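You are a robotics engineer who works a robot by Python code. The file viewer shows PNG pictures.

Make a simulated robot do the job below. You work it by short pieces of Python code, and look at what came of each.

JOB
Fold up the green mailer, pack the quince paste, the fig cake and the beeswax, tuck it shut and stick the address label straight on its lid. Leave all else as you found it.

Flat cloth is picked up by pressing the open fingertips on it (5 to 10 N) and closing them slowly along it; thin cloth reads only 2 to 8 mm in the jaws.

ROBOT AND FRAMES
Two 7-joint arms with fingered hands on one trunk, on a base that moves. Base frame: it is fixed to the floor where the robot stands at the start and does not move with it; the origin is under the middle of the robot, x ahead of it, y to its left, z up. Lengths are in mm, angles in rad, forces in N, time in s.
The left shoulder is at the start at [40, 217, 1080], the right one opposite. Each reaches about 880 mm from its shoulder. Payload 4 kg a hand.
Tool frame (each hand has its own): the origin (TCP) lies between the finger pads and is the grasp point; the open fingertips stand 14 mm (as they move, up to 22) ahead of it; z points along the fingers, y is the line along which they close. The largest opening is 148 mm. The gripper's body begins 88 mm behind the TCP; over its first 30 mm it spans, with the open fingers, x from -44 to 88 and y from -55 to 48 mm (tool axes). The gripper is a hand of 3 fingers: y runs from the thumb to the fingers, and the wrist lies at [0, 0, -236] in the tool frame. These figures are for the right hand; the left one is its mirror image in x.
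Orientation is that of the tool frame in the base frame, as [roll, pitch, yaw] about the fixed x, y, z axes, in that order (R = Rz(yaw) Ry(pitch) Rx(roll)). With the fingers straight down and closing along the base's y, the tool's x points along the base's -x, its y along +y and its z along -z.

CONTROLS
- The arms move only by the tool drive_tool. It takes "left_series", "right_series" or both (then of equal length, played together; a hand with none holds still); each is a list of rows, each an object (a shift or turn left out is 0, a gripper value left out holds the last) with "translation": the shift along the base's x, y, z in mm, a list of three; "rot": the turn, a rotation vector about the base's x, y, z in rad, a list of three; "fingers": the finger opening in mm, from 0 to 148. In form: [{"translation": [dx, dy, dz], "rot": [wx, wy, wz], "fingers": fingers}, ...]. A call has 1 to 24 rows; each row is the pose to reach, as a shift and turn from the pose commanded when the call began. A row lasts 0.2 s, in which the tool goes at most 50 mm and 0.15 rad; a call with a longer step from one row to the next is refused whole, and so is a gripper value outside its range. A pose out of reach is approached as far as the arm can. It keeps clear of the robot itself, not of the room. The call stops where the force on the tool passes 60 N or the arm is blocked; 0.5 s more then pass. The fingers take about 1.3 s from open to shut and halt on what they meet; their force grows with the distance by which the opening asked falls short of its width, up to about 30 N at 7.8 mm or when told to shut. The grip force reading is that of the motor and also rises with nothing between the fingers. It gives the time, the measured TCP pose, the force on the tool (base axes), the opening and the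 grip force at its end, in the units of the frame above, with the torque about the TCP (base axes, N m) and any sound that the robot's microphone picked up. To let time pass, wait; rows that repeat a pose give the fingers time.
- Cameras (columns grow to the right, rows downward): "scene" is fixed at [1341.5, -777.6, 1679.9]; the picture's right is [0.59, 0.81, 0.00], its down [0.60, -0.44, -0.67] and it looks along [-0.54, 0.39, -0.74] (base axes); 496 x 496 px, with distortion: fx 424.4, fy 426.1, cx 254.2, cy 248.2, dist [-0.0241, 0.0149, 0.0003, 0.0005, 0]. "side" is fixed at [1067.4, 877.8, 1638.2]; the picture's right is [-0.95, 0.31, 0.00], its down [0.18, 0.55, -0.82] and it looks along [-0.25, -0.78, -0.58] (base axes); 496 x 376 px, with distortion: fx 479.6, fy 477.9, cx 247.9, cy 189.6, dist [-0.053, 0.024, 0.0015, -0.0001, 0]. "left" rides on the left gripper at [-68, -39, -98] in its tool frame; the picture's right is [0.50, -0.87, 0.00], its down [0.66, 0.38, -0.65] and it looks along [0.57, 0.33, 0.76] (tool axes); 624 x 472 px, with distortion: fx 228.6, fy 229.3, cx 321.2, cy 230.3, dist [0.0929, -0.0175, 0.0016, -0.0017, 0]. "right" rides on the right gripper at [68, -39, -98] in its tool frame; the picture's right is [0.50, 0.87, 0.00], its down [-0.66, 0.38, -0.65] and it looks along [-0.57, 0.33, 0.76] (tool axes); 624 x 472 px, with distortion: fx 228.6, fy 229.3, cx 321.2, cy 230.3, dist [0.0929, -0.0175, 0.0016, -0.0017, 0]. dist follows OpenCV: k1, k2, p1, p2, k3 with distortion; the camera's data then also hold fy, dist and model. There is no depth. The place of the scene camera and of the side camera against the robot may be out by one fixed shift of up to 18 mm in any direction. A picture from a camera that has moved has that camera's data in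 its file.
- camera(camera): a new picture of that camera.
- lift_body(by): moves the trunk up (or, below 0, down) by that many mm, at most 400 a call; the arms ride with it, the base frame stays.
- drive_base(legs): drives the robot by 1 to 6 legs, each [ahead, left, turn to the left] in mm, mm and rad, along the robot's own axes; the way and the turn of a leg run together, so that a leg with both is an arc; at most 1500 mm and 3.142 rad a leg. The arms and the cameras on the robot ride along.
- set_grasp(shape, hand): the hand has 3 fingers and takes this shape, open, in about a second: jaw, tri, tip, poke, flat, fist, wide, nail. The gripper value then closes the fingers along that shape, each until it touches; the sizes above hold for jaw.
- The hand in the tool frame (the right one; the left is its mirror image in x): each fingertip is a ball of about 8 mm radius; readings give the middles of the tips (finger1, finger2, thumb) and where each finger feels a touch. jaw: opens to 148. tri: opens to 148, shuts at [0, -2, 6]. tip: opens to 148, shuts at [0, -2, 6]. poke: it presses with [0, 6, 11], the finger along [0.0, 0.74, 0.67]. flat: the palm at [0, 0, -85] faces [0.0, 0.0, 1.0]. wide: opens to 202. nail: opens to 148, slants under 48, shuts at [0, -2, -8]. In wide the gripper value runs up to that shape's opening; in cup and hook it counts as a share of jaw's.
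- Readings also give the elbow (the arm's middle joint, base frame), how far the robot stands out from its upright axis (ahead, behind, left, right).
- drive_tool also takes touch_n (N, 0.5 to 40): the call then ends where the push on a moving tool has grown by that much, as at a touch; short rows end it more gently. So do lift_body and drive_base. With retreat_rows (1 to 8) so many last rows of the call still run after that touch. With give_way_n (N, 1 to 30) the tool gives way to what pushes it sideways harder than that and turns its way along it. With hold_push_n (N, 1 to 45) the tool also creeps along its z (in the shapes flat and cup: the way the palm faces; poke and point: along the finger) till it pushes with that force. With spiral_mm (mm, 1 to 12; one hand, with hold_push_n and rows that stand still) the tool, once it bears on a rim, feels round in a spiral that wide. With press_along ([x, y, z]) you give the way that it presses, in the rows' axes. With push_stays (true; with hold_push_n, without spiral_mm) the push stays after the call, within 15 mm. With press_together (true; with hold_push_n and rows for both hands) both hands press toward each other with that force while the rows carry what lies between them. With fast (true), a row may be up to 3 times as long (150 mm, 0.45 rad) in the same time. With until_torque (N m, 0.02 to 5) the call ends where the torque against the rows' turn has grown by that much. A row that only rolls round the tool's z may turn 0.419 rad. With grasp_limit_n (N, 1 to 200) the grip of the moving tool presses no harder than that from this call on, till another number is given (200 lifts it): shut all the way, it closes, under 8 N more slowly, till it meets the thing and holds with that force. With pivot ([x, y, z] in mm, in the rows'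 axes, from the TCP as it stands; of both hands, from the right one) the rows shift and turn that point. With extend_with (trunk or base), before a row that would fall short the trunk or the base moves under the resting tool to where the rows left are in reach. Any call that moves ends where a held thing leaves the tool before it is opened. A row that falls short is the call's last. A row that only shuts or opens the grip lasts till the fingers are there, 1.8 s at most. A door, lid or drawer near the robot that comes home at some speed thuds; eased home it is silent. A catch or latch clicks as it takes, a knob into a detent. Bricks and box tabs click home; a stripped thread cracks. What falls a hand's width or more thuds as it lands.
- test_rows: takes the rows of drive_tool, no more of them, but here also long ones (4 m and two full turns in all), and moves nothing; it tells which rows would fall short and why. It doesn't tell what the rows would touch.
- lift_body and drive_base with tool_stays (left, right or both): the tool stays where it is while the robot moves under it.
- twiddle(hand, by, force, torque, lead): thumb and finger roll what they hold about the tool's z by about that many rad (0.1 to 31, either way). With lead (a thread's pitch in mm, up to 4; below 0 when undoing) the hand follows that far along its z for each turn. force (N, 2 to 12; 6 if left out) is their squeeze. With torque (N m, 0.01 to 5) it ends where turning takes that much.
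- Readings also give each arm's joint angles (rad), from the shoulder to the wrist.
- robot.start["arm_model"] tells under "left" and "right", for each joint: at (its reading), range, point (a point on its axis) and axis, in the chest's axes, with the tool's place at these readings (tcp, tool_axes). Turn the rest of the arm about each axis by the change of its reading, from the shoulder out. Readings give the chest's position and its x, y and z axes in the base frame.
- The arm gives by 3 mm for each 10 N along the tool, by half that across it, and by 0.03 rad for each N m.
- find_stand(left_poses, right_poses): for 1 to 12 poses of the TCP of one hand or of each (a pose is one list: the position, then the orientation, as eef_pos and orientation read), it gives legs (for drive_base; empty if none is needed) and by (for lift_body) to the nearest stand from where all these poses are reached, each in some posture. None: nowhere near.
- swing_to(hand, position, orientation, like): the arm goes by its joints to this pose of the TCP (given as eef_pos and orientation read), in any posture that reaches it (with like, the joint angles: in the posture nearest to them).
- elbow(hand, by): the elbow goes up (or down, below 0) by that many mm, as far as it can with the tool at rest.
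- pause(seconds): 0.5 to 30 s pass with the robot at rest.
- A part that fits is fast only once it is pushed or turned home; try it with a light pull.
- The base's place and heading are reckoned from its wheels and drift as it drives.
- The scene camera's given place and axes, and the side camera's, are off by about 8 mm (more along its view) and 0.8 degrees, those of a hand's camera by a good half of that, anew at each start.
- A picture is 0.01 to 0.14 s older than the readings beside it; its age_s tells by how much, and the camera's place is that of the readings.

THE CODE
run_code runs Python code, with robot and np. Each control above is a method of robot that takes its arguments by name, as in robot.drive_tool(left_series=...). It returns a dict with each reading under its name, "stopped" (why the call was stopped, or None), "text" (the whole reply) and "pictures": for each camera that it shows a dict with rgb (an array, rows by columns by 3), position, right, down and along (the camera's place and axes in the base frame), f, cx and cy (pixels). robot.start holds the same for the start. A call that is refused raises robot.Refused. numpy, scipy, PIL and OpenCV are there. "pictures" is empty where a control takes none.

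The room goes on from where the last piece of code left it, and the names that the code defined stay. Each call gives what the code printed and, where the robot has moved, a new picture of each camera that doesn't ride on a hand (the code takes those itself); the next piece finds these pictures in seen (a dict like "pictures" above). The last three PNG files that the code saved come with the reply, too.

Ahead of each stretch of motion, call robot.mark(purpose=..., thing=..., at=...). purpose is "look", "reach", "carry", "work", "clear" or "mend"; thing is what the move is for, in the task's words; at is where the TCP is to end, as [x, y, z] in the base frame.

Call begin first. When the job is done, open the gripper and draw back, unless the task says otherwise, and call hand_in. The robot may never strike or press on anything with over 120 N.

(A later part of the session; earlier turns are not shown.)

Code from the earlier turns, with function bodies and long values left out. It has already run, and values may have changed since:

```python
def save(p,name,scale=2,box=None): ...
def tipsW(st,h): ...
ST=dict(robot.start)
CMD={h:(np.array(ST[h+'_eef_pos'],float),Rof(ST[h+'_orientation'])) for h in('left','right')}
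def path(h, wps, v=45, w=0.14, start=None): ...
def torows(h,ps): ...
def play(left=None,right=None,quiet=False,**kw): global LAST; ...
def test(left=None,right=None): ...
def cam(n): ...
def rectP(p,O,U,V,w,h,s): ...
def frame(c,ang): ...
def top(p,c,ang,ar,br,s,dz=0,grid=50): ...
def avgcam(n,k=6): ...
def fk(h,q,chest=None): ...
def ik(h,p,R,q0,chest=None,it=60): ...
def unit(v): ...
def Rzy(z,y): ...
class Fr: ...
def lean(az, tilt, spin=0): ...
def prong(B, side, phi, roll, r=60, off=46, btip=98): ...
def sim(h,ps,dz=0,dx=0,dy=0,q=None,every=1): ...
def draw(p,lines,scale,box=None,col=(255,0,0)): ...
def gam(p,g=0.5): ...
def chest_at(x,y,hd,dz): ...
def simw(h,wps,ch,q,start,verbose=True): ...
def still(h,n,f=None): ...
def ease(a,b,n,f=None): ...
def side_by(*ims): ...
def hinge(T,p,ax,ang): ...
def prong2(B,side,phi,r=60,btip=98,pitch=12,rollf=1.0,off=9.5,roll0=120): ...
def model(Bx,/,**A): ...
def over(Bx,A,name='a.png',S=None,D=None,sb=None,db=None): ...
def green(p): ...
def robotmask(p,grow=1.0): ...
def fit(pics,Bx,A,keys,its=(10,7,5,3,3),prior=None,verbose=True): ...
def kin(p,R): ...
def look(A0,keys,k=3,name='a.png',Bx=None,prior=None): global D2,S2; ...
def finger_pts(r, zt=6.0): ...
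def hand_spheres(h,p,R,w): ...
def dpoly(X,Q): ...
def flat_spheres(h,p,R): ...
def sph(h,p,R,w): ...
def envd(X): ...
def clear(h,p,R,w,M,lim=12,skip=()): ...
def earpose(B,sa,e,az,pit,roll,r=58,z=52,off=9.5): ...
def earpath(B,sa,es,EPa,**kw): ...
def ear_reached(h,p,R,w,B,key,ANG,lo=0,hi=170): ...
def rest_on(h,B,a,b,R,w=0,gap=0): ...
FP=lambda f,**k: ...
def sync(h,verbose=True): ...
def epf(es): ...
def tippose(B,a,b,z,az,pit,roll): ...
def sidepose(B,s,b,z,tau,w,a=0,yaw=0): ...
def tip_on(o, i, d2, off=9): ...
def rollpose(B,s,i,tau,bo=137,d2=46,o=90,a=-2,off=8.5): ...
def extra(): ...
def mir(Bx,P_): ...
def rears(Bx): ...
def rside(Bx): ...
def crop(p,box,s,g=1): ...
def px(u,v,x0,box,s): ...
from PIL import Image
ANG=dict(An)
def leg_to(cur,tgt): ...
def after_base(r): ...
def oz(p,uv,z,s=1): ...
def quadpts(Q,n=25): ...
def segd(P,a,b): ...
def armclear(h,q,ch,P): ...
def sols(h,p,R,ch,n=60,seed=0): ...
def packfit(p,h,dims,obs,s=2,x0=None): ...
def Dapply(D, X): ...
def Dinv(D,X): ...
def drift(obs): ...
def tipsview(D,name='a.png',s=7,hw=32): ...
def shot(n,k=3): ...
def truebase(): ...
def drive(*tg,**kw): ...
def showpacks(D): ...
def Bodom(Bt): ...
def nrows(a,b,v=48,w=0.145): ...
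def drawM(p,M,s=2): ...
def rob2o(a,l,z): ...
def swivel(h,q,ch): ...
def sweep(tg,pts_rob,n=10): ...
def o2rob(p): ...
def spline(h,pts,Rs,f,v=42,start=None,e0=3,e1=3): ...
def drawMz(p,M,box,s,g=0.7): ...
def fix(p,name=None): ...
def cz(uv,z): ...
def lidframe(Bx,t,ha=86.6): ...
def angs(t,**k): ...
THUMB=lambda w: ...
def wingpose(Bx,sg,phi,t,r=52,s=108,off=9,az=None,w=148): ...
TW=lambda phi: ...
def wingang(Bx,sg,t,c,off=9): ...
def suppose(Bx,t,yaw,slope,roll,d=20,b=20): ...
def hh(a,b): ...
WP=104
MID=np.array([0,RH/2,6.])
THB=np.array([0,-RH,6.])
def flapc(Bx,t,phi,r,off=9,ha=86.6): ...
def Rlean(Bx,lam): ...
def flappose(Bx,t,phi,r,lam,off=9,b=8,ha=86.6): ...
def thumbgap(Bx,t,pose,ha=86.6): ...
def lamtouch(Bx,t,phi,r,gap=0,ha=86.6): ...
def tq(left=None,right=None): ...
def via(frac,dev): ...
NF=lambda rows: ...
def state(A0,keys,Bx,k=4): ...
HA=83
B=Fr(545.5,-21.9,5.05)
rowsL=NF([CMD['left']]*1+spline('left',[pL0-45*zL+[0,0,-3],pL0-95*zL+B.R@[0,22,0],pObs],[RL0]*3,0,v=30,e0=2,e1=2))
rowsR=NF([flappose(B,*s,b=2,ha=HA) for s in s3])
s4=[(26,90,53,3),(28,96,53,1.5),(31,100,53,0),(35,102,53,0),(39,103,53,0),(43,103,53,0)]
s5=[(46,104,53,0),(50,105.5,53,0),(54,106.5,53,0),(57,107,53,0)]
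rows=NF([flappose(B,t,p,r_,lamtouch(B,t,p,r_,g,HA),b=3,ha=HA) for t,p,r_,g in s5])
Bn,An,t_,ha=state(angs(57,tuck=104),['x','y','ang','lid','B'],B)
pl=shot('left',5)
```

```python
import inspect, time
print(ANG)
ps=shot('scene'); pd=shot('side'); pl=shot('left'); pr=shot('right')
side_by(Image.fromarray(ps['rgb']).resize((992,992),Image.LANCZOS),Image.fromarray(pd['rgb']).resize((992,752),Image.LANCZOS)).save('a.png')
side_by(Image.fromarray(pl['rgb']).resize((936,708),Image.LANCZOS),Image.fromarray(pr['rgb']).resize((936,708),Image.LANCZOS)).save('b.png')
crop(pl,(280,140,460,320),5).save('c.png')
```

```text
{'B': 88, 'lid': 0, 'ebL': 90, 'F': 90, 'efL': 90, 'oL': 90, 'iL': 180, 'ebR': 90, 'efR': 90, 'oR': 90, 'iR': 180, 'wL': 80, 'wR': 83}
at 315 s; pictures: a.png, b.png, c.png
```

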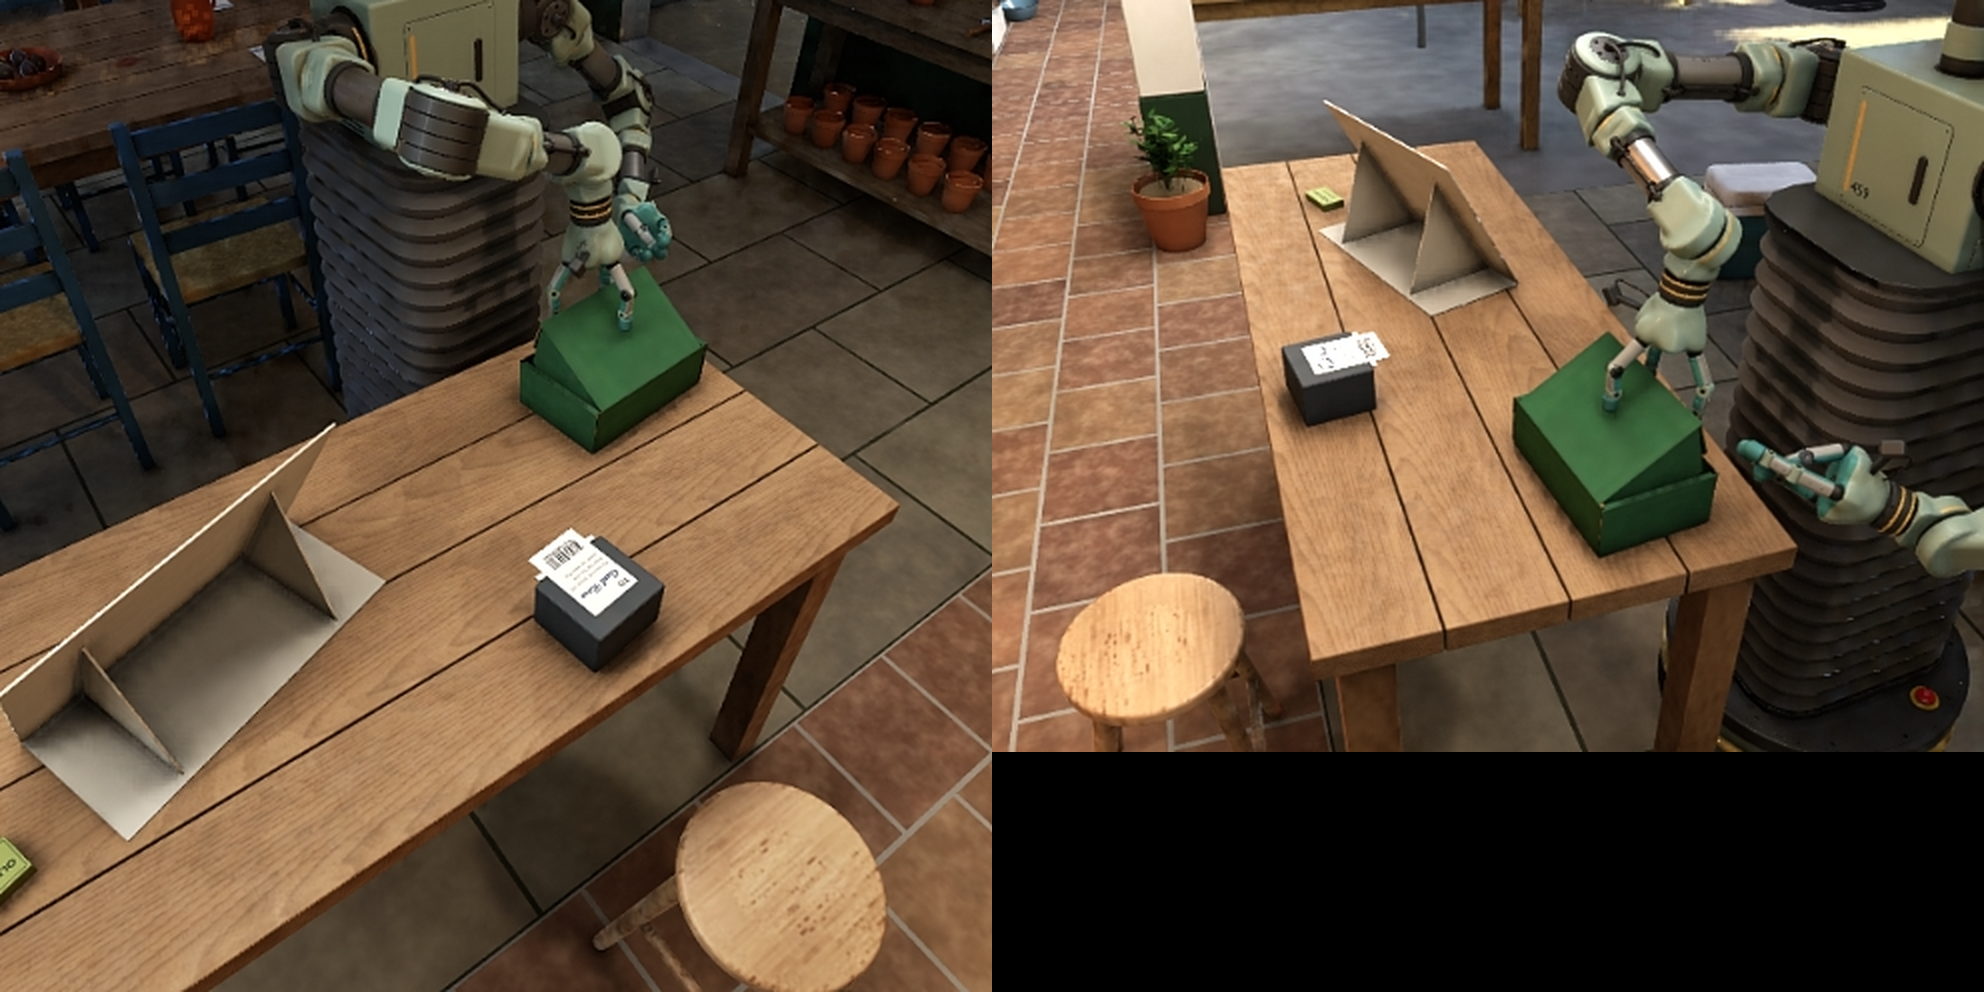

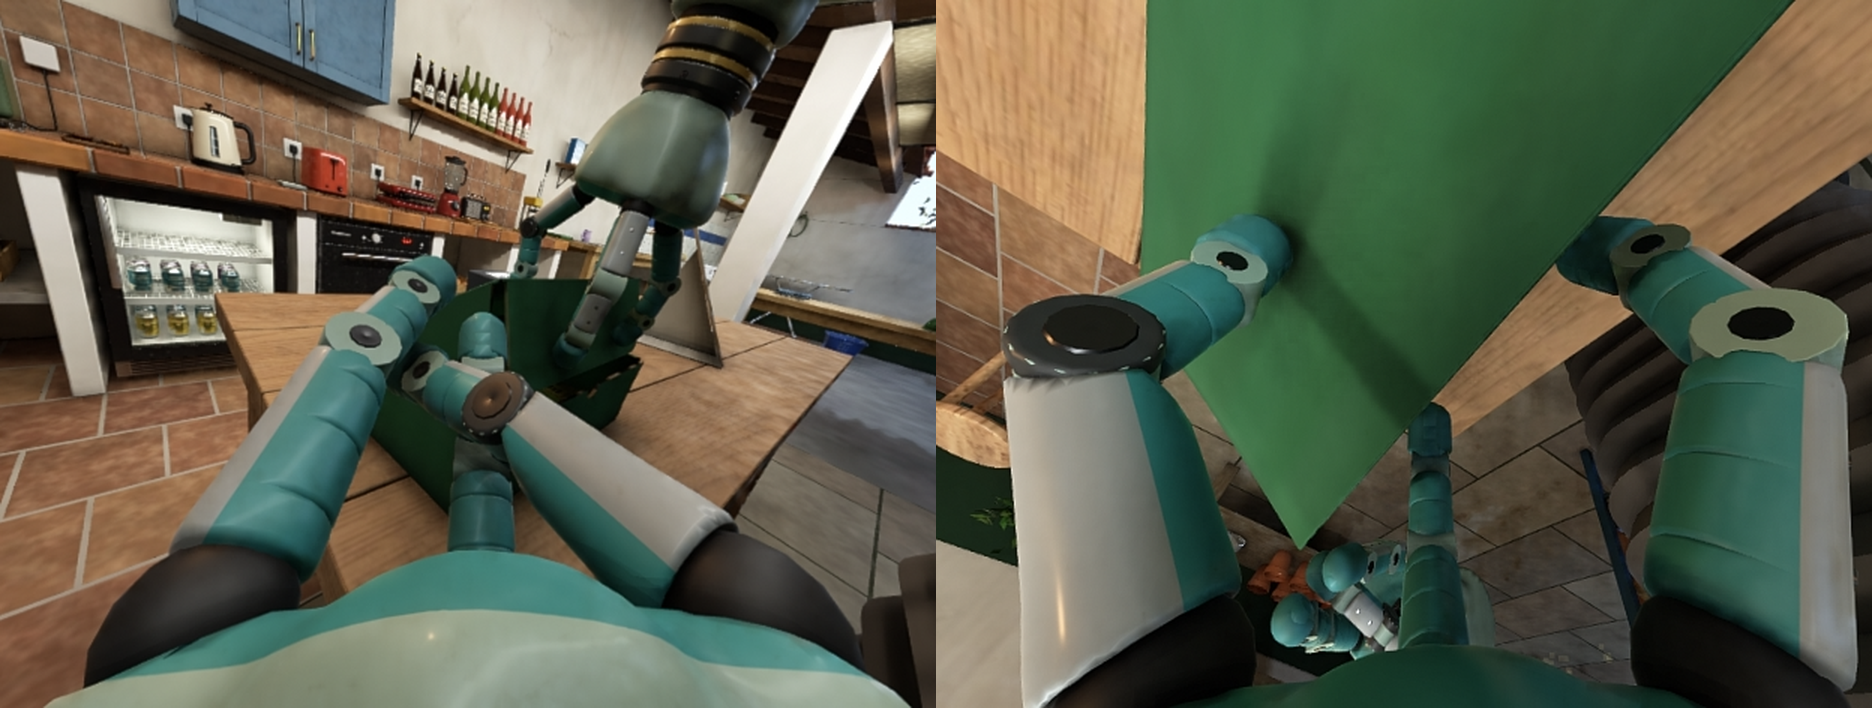

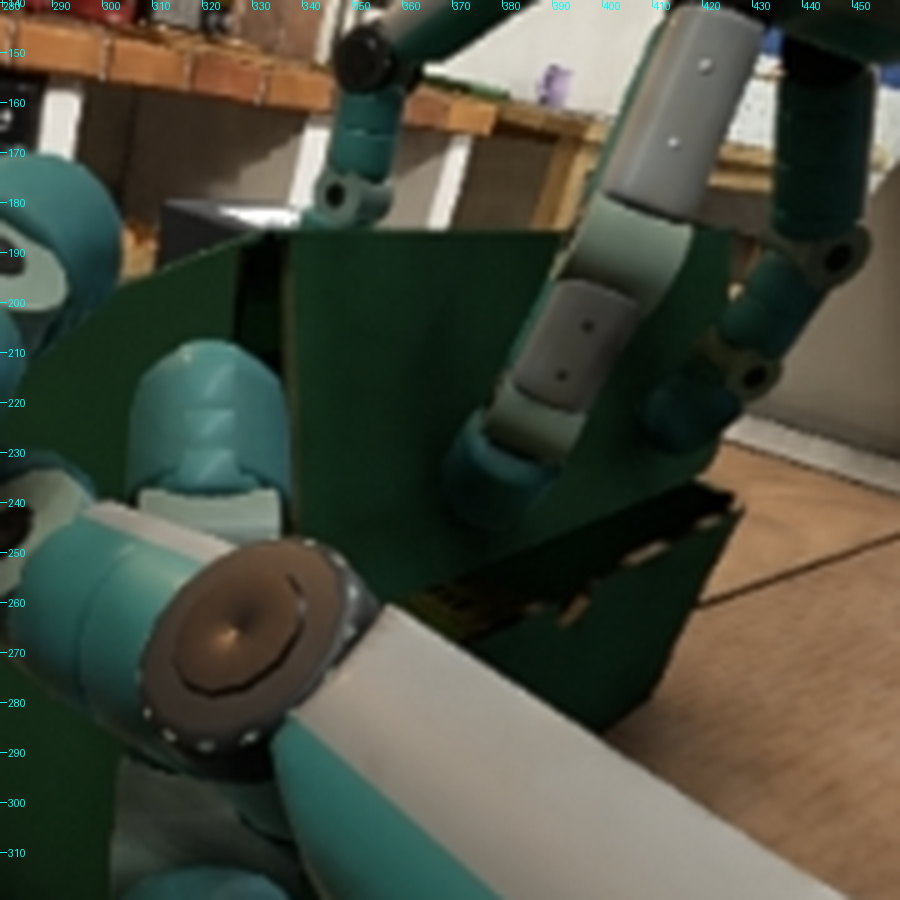

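```python
ts=[58,59.2,60.4,61.6,62.8,64,65]
rows=NF([flappose(B,t,108,52,lamtouch(B,t,108,52,0,HA),b=3,ha=HA) for t in ts])
for t,x in zip(ts,rows):
    print(t,np.round(B.R.T@(x[0]+x[1]@MID-B.c),1),round(lamtouch(B,t,108,52,0,HA),1),np.round(thumbgap(B,t,x,HA),1))
tq(None,rows)
robot.mark(purpose='work',thing='green mailer (tuck flap into the box)',at=rows[-1][0].round().tolist())
r=play(right=rows,touch_n=3)
pl=shot('left'); crop(pl,(280,140,460,320),5,g=0.6).save('c.png')
Bn,An,t_,ha_=state(angs(66),['x','y','ang','lid'],B)
```

```text
58 [-71.    3.  113.4] 10.9 [ 0. 83.]
59.2 [-71.7   3.  110.1] 12.1 [-0. 83.]
60.4 [-72.3   3.  106.9] 13.3 [-0. 83.]
61.6 [-72.9   3.  103.6] 14.5 [-0. 83.]
62.8 [-73.4   3.  100.3] 15.7 [ 0. 83.]
64 [-73.8   3.   97.1] 16.9 [-0. 83.]
65 [-74.1   3.   94.3] 17.9 [ 0. 83.]
t 317.0 stopped: None
  right pos [495.3, -22.6, 891.3] ori [-2.833, 0.001, -1.477] F [-3.1, 0.3, 3.1] T [-0.01, -0.02, -0.03] w 98.5 g 0.2
  > right_touch: [[49.7, 25.4, 10.5], [-49.6, 25.6, 10.0], [0.2, -54.0, 10.6]]
n 471 med 0.34 {'x': '545.9±0.3', 'y': '-22.1±0.4', 'ang': '5.1±0.2', 'lid': '67.4±0.5'}
time 317.0 box [545.9 -22.1] 5.1 t 65.4 ha 82.8 tuck 0
  left F [-0.5  0.   0.9] tips lid(s,n,b) [[178.7, -12.1, 179.6], [180.3, 7.2, 159.4], [171.4, 18.3, 195.6]]
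  right F [-3.1  0.6  3.1] tips lid(s,n,b) [[152.0, 51.9, -44.9], [152.5, 52.1, 54.0], [87.0, -7.5, 4.3]]
  right on flap (r,off) [[-4.5, -51.9], [-4.0, -52.1]] [[48.7, 30.1, 5.8], [-50.2, 30.1, 5.9], [-0.1, -58.2, 5.8]]
at 317 s; pictures: scene, side, c.png, a.png
```

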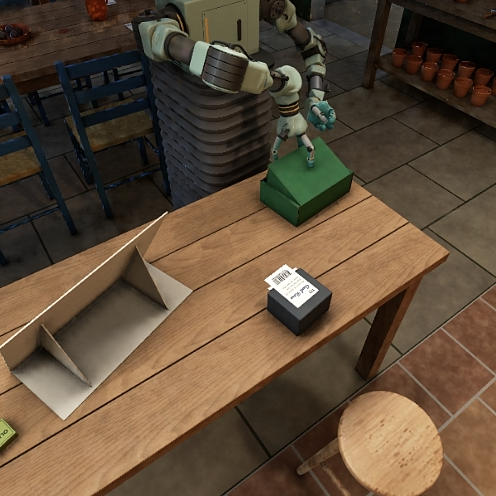

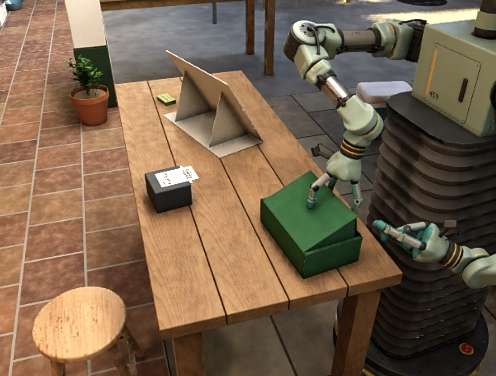

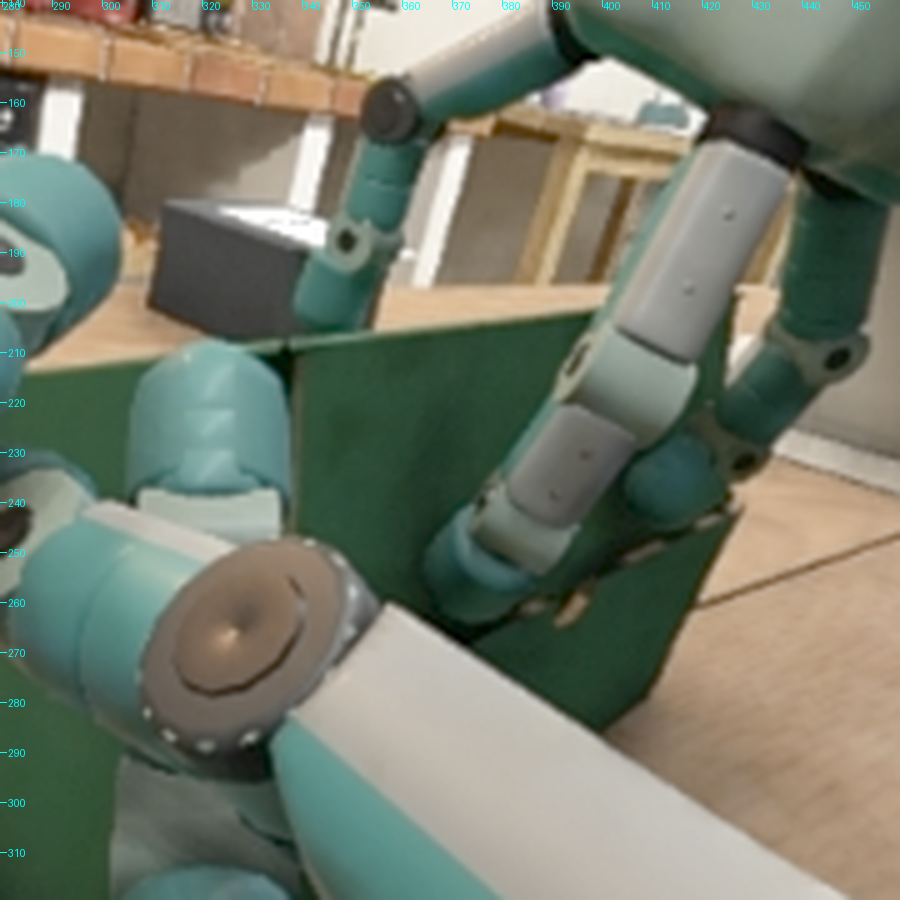

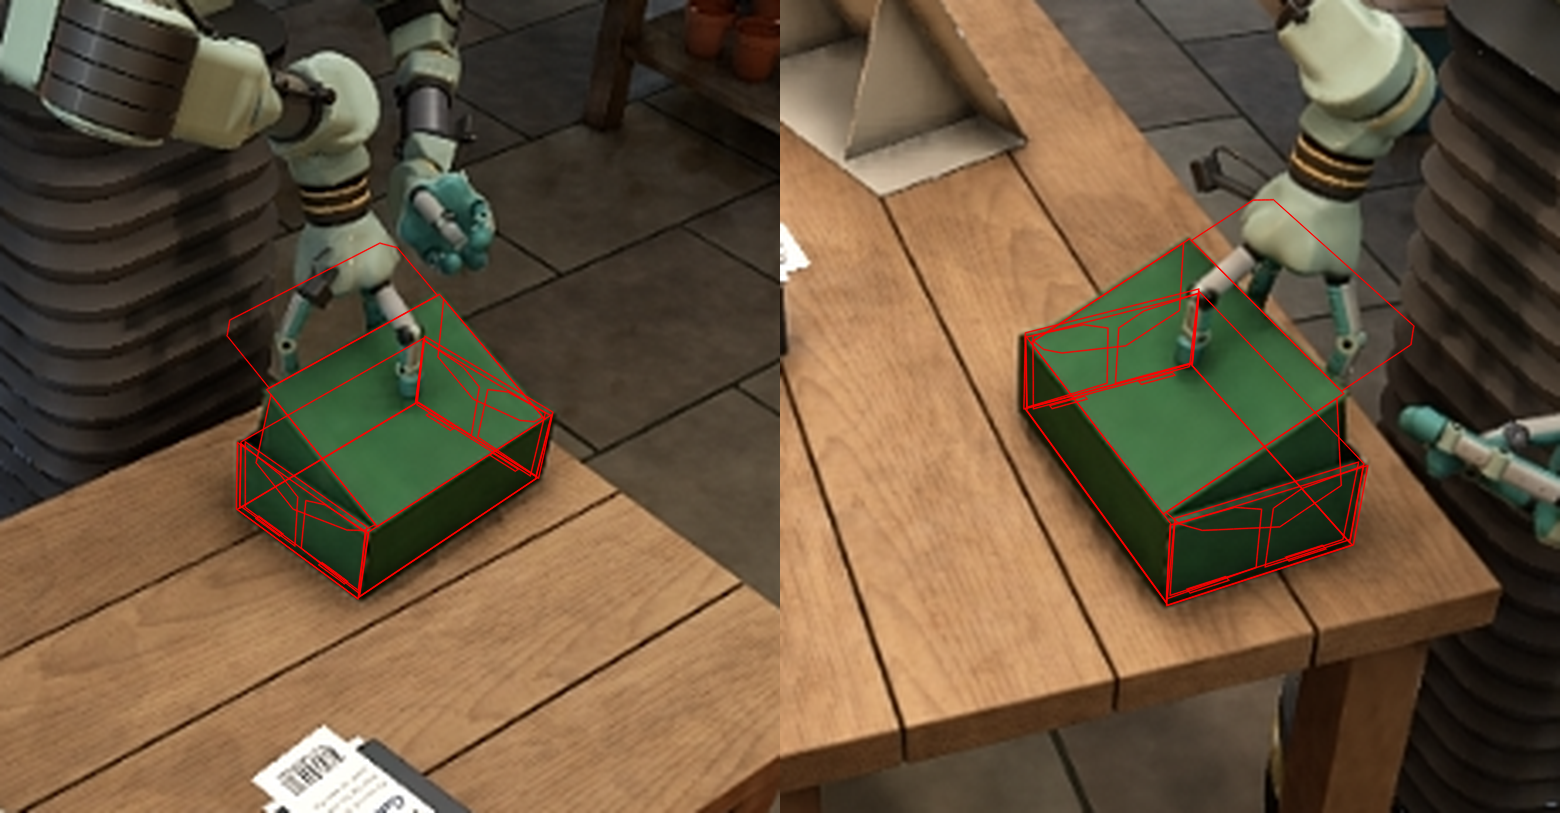

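```python
def thumbpose(Bx,t,s,lam,gap=0,b=3,ha=HA,w=WP):
    H,th,n,bb=lidframe(Bx,t,ha); R=Rlean(Bx,lam); T=np.array([0,-8-w/2,6.])
    return H+s*th-(9+gap)*n+b*bb-R@T,R,None
x0=thumbpose(B,65,83,17.9); print(x0[0],CMD['right'][0])
ts=[66.5,68.5,71,73.5,76,78.5,81,83.5,85.5,87,88.5,89.5]
lams=np.interp(ts,[65,70,75,80,85,90],[17.9,13.5,8.8,4.2,-0.5,-4.5])
ss=np.interp(ts,[65,90],[83,86])
rows=[thumbpose(B,t,s,l) for t,s,l in zip(ts,ss,lams)]
for t,x in zip(ts,rows):
    print(t,np.round(B.R.T@(x[0]+x[1]@MID-B.c),1),np.round(B.R.T@(x[0]+x[1]@THB-B.c),1))
tq(None,rows)
robot.mark(purpose='work',thing='green mailer (press the lid shut)',at=rows[-1][0].round().tolist())
r=play(right=rows,touch_n=9)
print(r['text'][-600:])
pl=shot('left'); crop(pl,(280,140,460,320),5,g=0.6).save('c.png')
Bn,An,t_,ha_=state(angs(88),['x','y','ang','lid'],B)
```

```text
[498.06  -23.08  890.902] [498.023 -23.084 890.943]
66.5 [-76.    3.   94.4] [ 10.3   3.  120.1]
68.5 [-78.3   3.   94.6] [  8.7   3.  117.6]
71 [-81.1   3.   94.9] [  6.8   3.  114.5]
73.5 [-83.6   3.   95.2] [  5.    3.  111.2]
76 [-85.8   3.   95.5] [  3.4   3.  107.8]
78.5 [-87.7   3.   95.6] [  1.9   3.  104.4]
81 [-89.3   3.   95.8] [  0.5   3.  100.9]
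83.5 [-90.6   3.   95.9] [-0.7  3.  97.3]
85.5 [-91.5   3.   95.8] [-1.5  3.  94.4]
87 [-92.    3.   95.5] [-2.1  3.  92.2]
88.5 [-92.4   3.   95.1] [-2.6  3.  89.9]
89.5 [-92.6   3.   94.9] [-2.9  3.  88.4]
t 320.0 stopped: None
  right pos [483.3, -24.2, 881.4] ori [3.077, -0.003, -1.479] F [0.7, -0.4, 2.3] T [-0.01, -0.16, 0.01] w 102.9 g 0.1
  > right_touch: [-, -, [-0.8, -64.8, 14.9]]
_width: 102.9
right_grip_force: 0.1
right_shape: jaw
right_fingertips: [[50.9, 30.2, 6.6], [-51.8, 29.7, 5.5], [0.1, -58.9, 5.2]]
right_touch: [-, -, [-0.8, -64.8, 14.9]]
right_joint angles: [1.625, 0.145, -1.958, 1.742, -1.916, 1.41, 1.121]
right_elbow: [480.6, -284.4, 1225.3]
right joints allow a turn about the tool's z of: [2.443, -4.014]
trunk travel left (down, up): [-385.0, 120.0]
robot x, y, heading: [66.1, -63.6, 0.05]
stands out: [504.0, 276.0, 577.0, 302.0]
chest position: [67.8, -60.2, 1213.6]
chest axes: [[0.9986, 0.0524, -0.0033], [-0.0524, 0.9986, -0.0015], [0.0032, 0.0017, 1.0]]
n 455 med 0.28 {'x': '545.9±0.3', 'y': '-22.6±0.4', 'ang': '5.2±0.2', 'lid': '97.8±0.7'}
time 320.0 box [545.9 -22.6] 5.2 t 95.8 ha 82.8 tuck 0
  left F [-0.5 -0.2 -0.4] tips lid(s,n,b) [[147.4, -100.8, 180.4], [158.6, -84.9, 160.2], [156.5, -70.8, 196.4]]
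  right F [ 0.7 -0.5  2.3] tips lid(s,n,b) [[173.1, -34.3, -46.9], [172.6, -35.0, 55.8], [85.1, -20.8, 4.0]]
  right on flap (r,off) [[16.6, 34.3], [16.1, 35.0]] [[50.9, 30.2, 6.6], [-51.8, 29.7, 5.5], [0.1, -58.9, 5.2]]
at 320 s; pictures: scene, side, c.png, a.png
```

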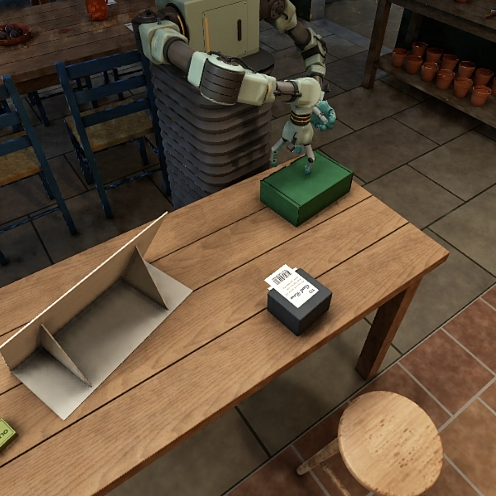

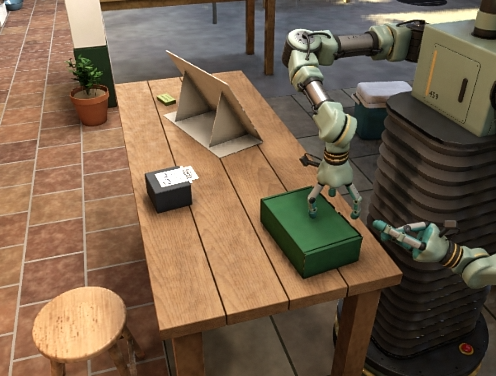

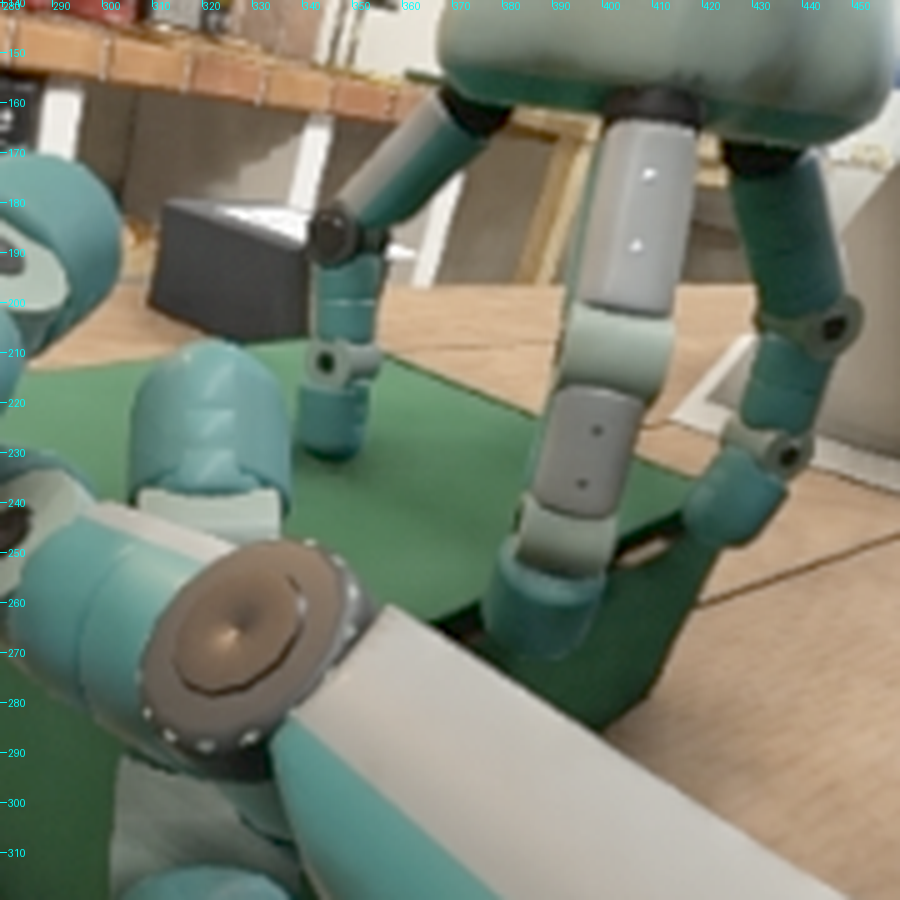

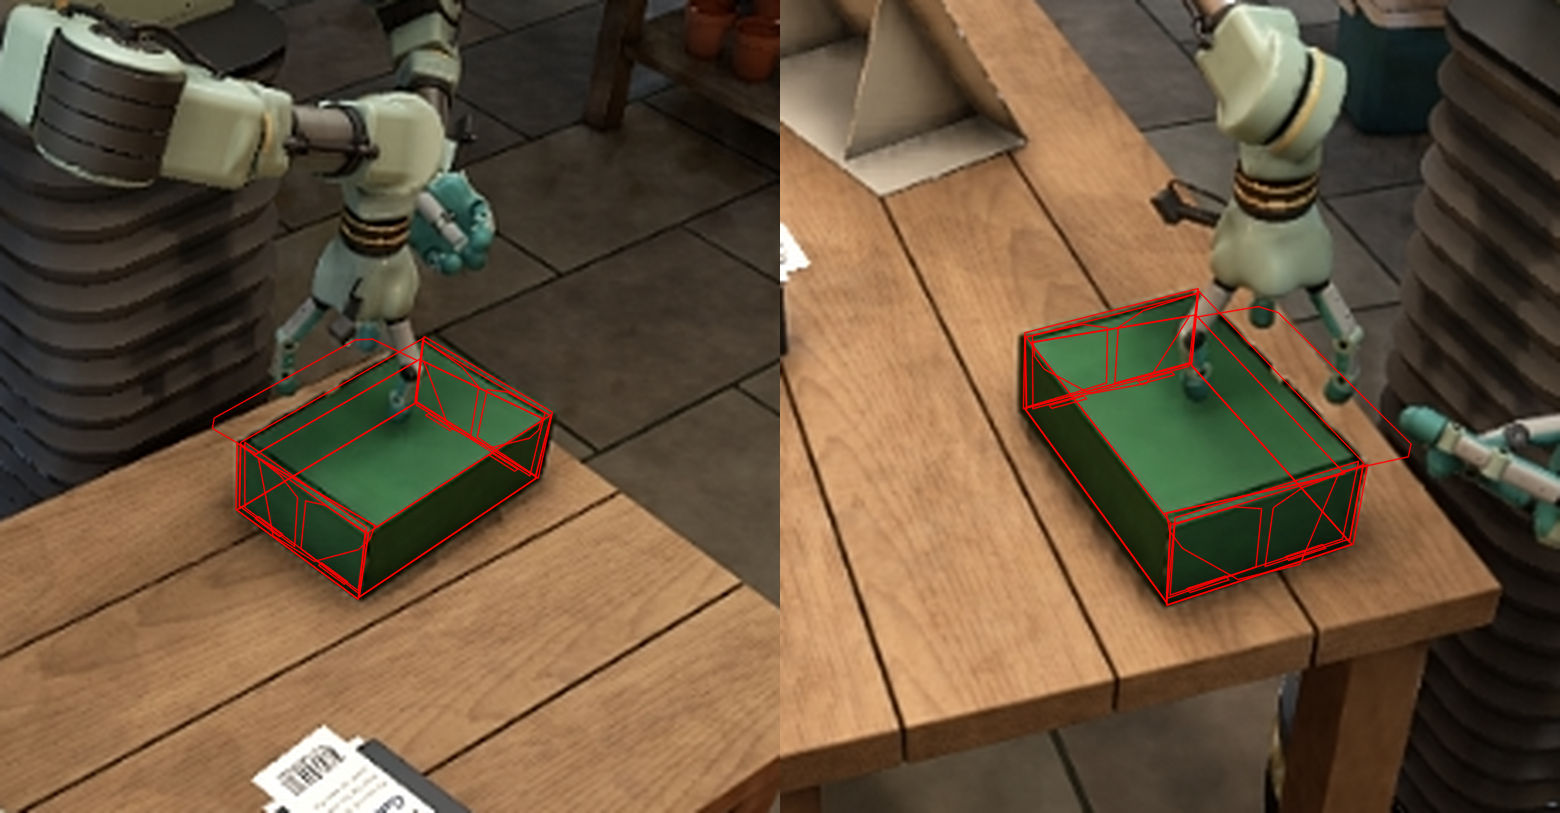

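```python
p0,R0=CMD['right']
rows=[(p0+[0,0,-d],R0,None) for d in (1.5,3,4.5,6,7.5,9)]
robot.mark(purpose='work',thing='green mailer (press the lid home)',at=rows[-1][0].round().tolist())
r=play(right=rows,touch_n=7)
print(r['text'][:500]); print([k for k in r.keys()])
print([np.round(B.R.T@(x-B.c),1) for x in tipsW(ST,'right')])
pl=shot('left'); crop(pl,(280,140,460,320),5,g=0.6).save('c.png')
ps=shot('scene'); pd=shot('side')
side_by(crop(ps,(240,130,370,240),7,g=.7),crop(pd,(245,170,375,290),7,g=.7)).save('a.png')
```

```text
t 321.9 stopped: stopped in row 6 (right hand): the force on the tool changed by as much as was asked; the commanded pose now lies on the row's line, as far along as the tool got
  right pos [481.3, -24.1, 877.6] ori [3.081, -0.003, -1.477] F [-1.6, 0.4, 3.1] T [0.03, -0.19, 0.03] w 103.5 g 0.2
  > right_touch: [-, -, [-1.1, -65.0, 13.8]]
time_s: 321.9
left_eef_pos: [435.4, 144.9, 940.0]
left_orientation: [-1.094, 0.774, -1.881]
left_wrist_force: [-0.6, 0.5, 0.0]
left_ft_torque: [-0.02, 0.02, 0.02]
left_width: 142.0
left_grip_force: 0.0
left_shape: flat
left_fingertips: [[-12.2, 11.7, 14.0], [15.6, 8.2, 14.8], [0.4, 33.5, -10.6]]
left_joint angles: [-0.222, 0.913, -0.607, 2.012, -2.307, -0.754, -0.716]
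left_elbow: [48.9, 432.5, 976.6]
right_eef_pos: [481.3, -24.1, 877.6]
right_orientation: [3.081, -0.003, -1.477]
right_wrist_forc
['stopped', 'text', 'time_s', 'left_eef_pos', 'left_orientation', 'left_wrist_force', 'left_ft_torque', 'left_width', 'left_grip_force', 'left_shape', 'left_fingertips', 'left_joint angles', 'left_elbow', 'right_eef_pos', 'right_orientation', 'right_wrist_force', 'right_ft_torque', 'right_width', 'right_grip_force', 'right_shape', 'right_fingertips', 'right_touch', 'right_joint angles', 'right_elbow', "right joints allow a turn about the tool's z of", 'trunk travel left (down, up)', 'robot x, y, heading', 'stands out', 'chest position', 'chest axes', 'stopped in row 6 (right hand)', 'pictures']
[array([-94.4, -47.6,  91.3]), array([-94.4,  55.1,  92.1]), array([-4.8,  4.9, 86.1])]
at 322 s; pictures: scene, side, c.png, a.png
```

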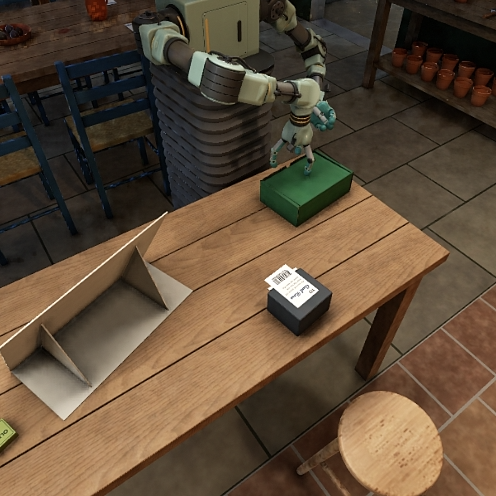

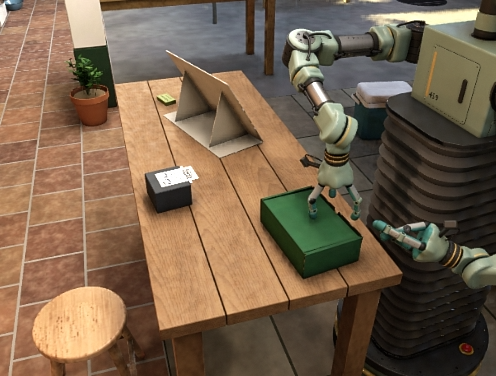

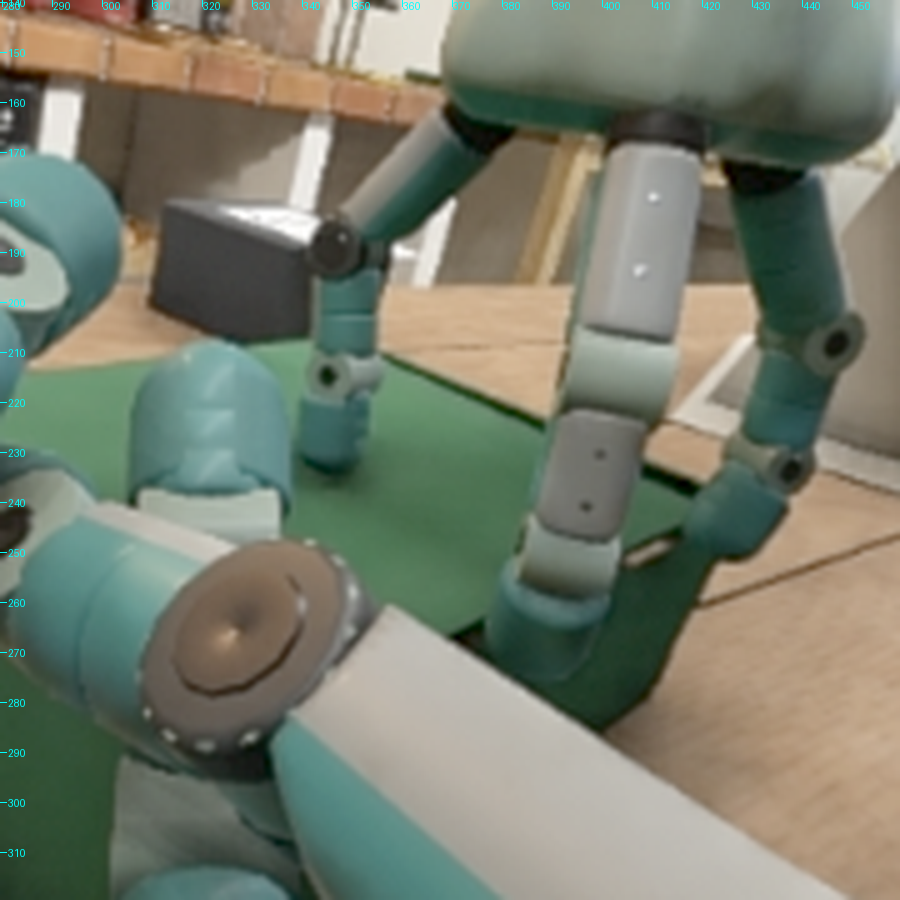

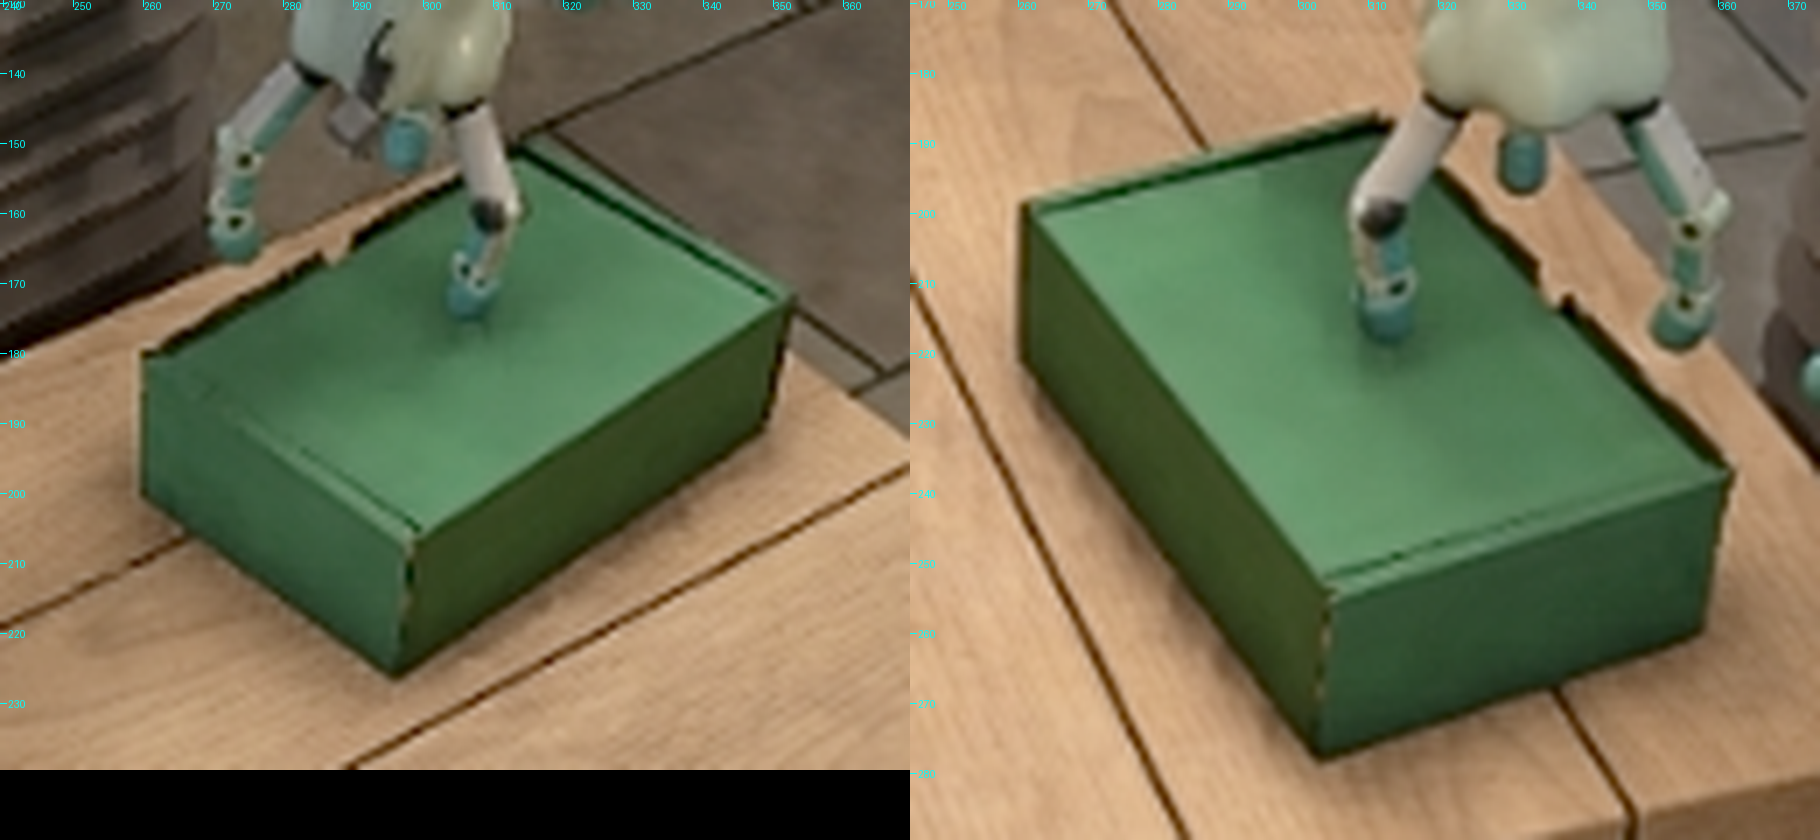

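```python
sync('right')
p0,R0=CMD['right']
R1=Rlean(B,3)
rows=[(p0+[0,0,4],R0,None),(p0+[0,0,14],R0,None),(p0+[2,-2,32],Rlean(B,-2),None),(p0+[6,-8,52],R1,None)]
robot.mark(purpose='clear',thing='green mailer',at=rows[-1][0].round().tolist())
r=play(right=rows)
pl=shot('left'); crop(pl,(280,140,460,320),5,g=0.6).save('c.png')
ps=shot('scene'); pd=shot('side')
side_by(crop(ps,(240,130,370,240),7,g=.7),crop(pd,(245,170,375,290),7,g=.7)).save('a.png')
```

```text
right commanded minus measured [ 1.5 -0.2 -1.5]
t 323.8 stopped: None
  right pos [488.5, -33.9, 928.0] ori [-3.103, 0.002, -1.485] F [-0.1, -0.6, -0.7] T [0.04, 0.0, 0.04] w 103.9 g 0.0
at 324 s; pictures: scene, side, c.png, a.png
```

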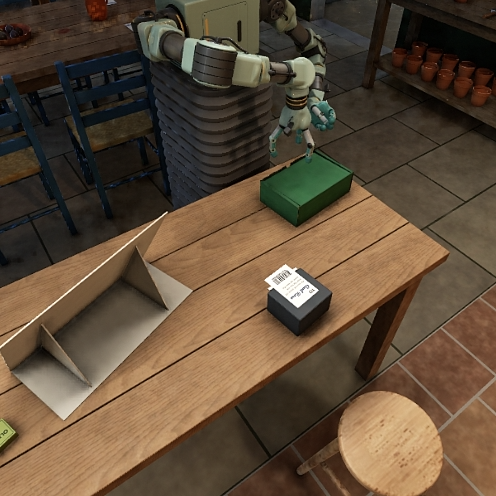

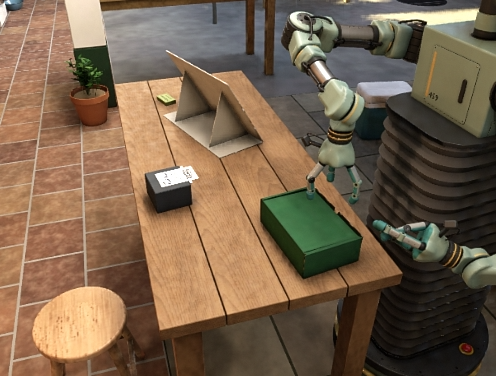

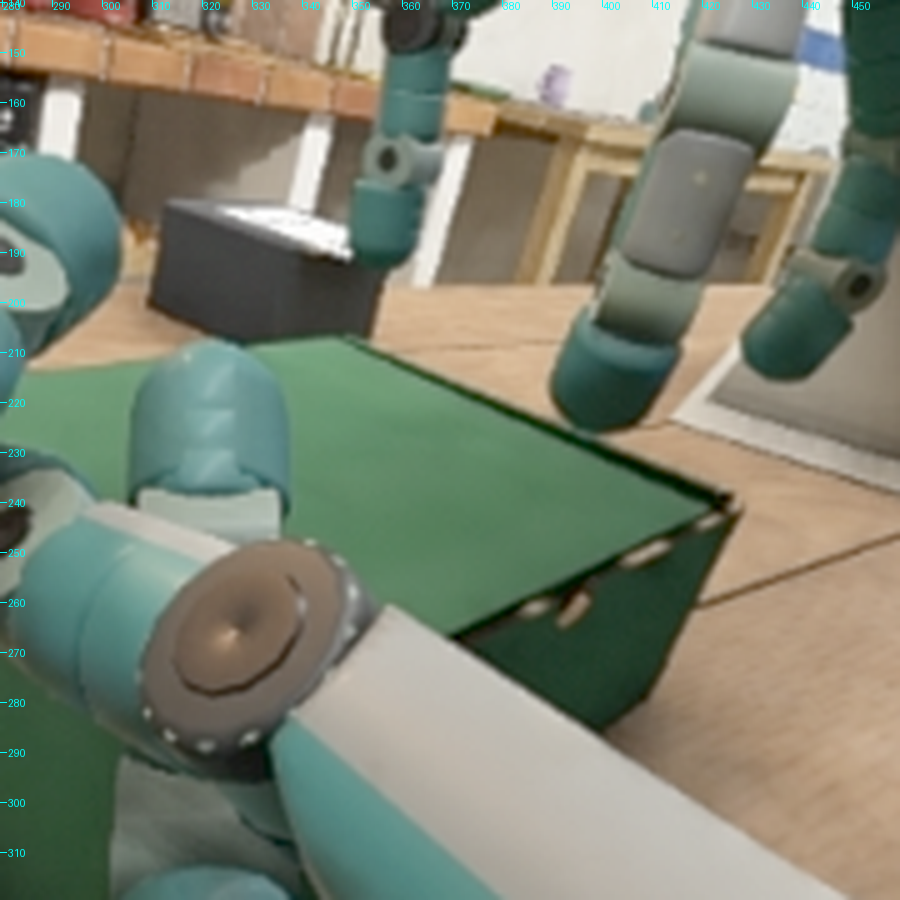

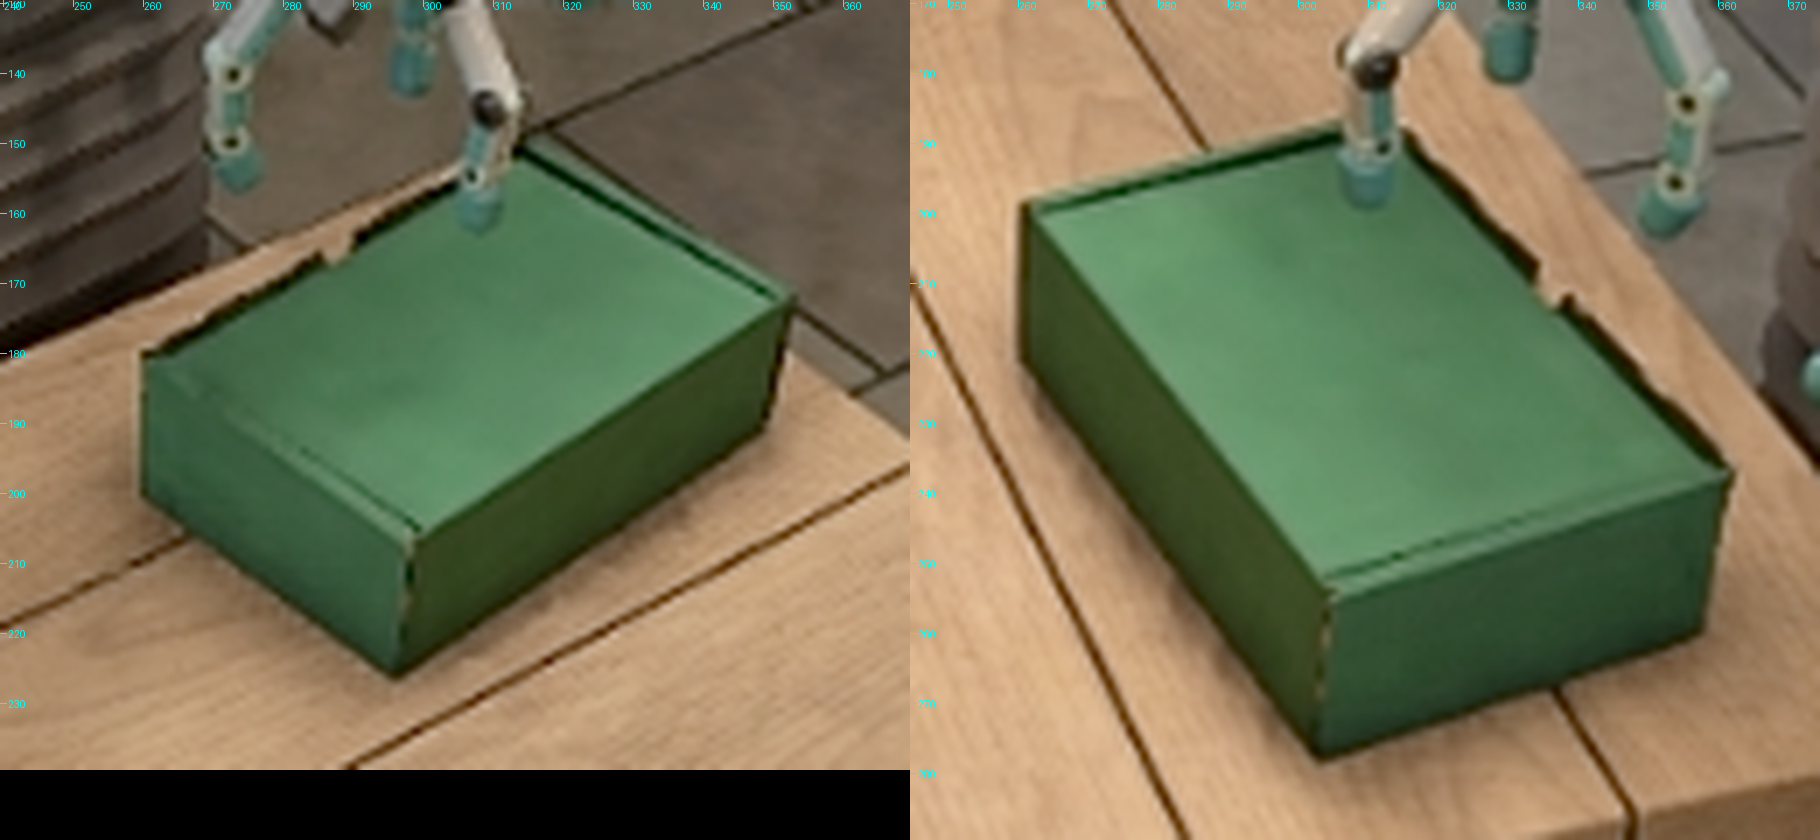

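```python
import os
print(os.getcwd(), [f for f in os.listdir('.') if f.endswith('.png')])
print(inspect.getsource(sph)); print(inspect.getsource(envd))
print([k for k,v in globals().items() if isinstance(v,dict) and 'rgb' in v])
ps=shot('scene',6); pd=shot('side',6); pr=shot('right')
side_by(crop(ps,(255,255,340,340),10),crop(pd,(135,150,215,225),11)).save('a.png')
save(pr,'b.png',2)
```

```text
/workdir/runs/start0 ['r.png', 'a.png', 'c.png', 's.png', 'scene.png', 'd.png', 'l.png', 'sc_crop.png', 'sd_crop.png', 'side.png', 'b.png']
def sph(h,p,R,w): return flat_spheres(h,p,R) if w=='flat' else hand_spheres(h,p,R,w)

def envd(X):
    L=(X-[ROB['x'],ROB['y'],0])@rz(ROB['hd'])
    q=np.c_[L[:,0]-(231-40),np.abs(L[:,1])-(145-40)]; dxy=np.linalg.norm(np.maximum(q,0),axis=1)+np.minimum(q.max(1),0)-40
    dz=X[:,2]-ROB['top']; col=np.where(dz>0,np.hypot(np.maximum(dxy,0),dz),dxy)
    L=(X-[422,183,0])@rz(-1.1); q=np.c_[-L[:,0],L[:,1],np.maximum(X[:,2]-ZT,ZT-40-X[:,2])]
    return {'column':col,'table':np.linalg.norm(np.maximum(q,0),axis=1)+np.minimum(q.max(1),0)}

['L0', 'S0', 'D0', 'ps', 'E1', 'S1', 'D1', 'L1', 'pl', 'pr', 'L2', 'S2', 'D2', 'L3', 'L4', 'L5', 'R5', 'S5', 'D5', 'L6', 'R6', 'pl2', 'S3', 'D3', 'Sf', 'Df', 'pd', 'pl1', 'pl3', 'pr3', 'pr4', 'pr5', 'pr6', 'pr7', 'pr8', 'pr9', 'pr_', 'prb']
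at 324 s; pictures: a.png, b.png
```

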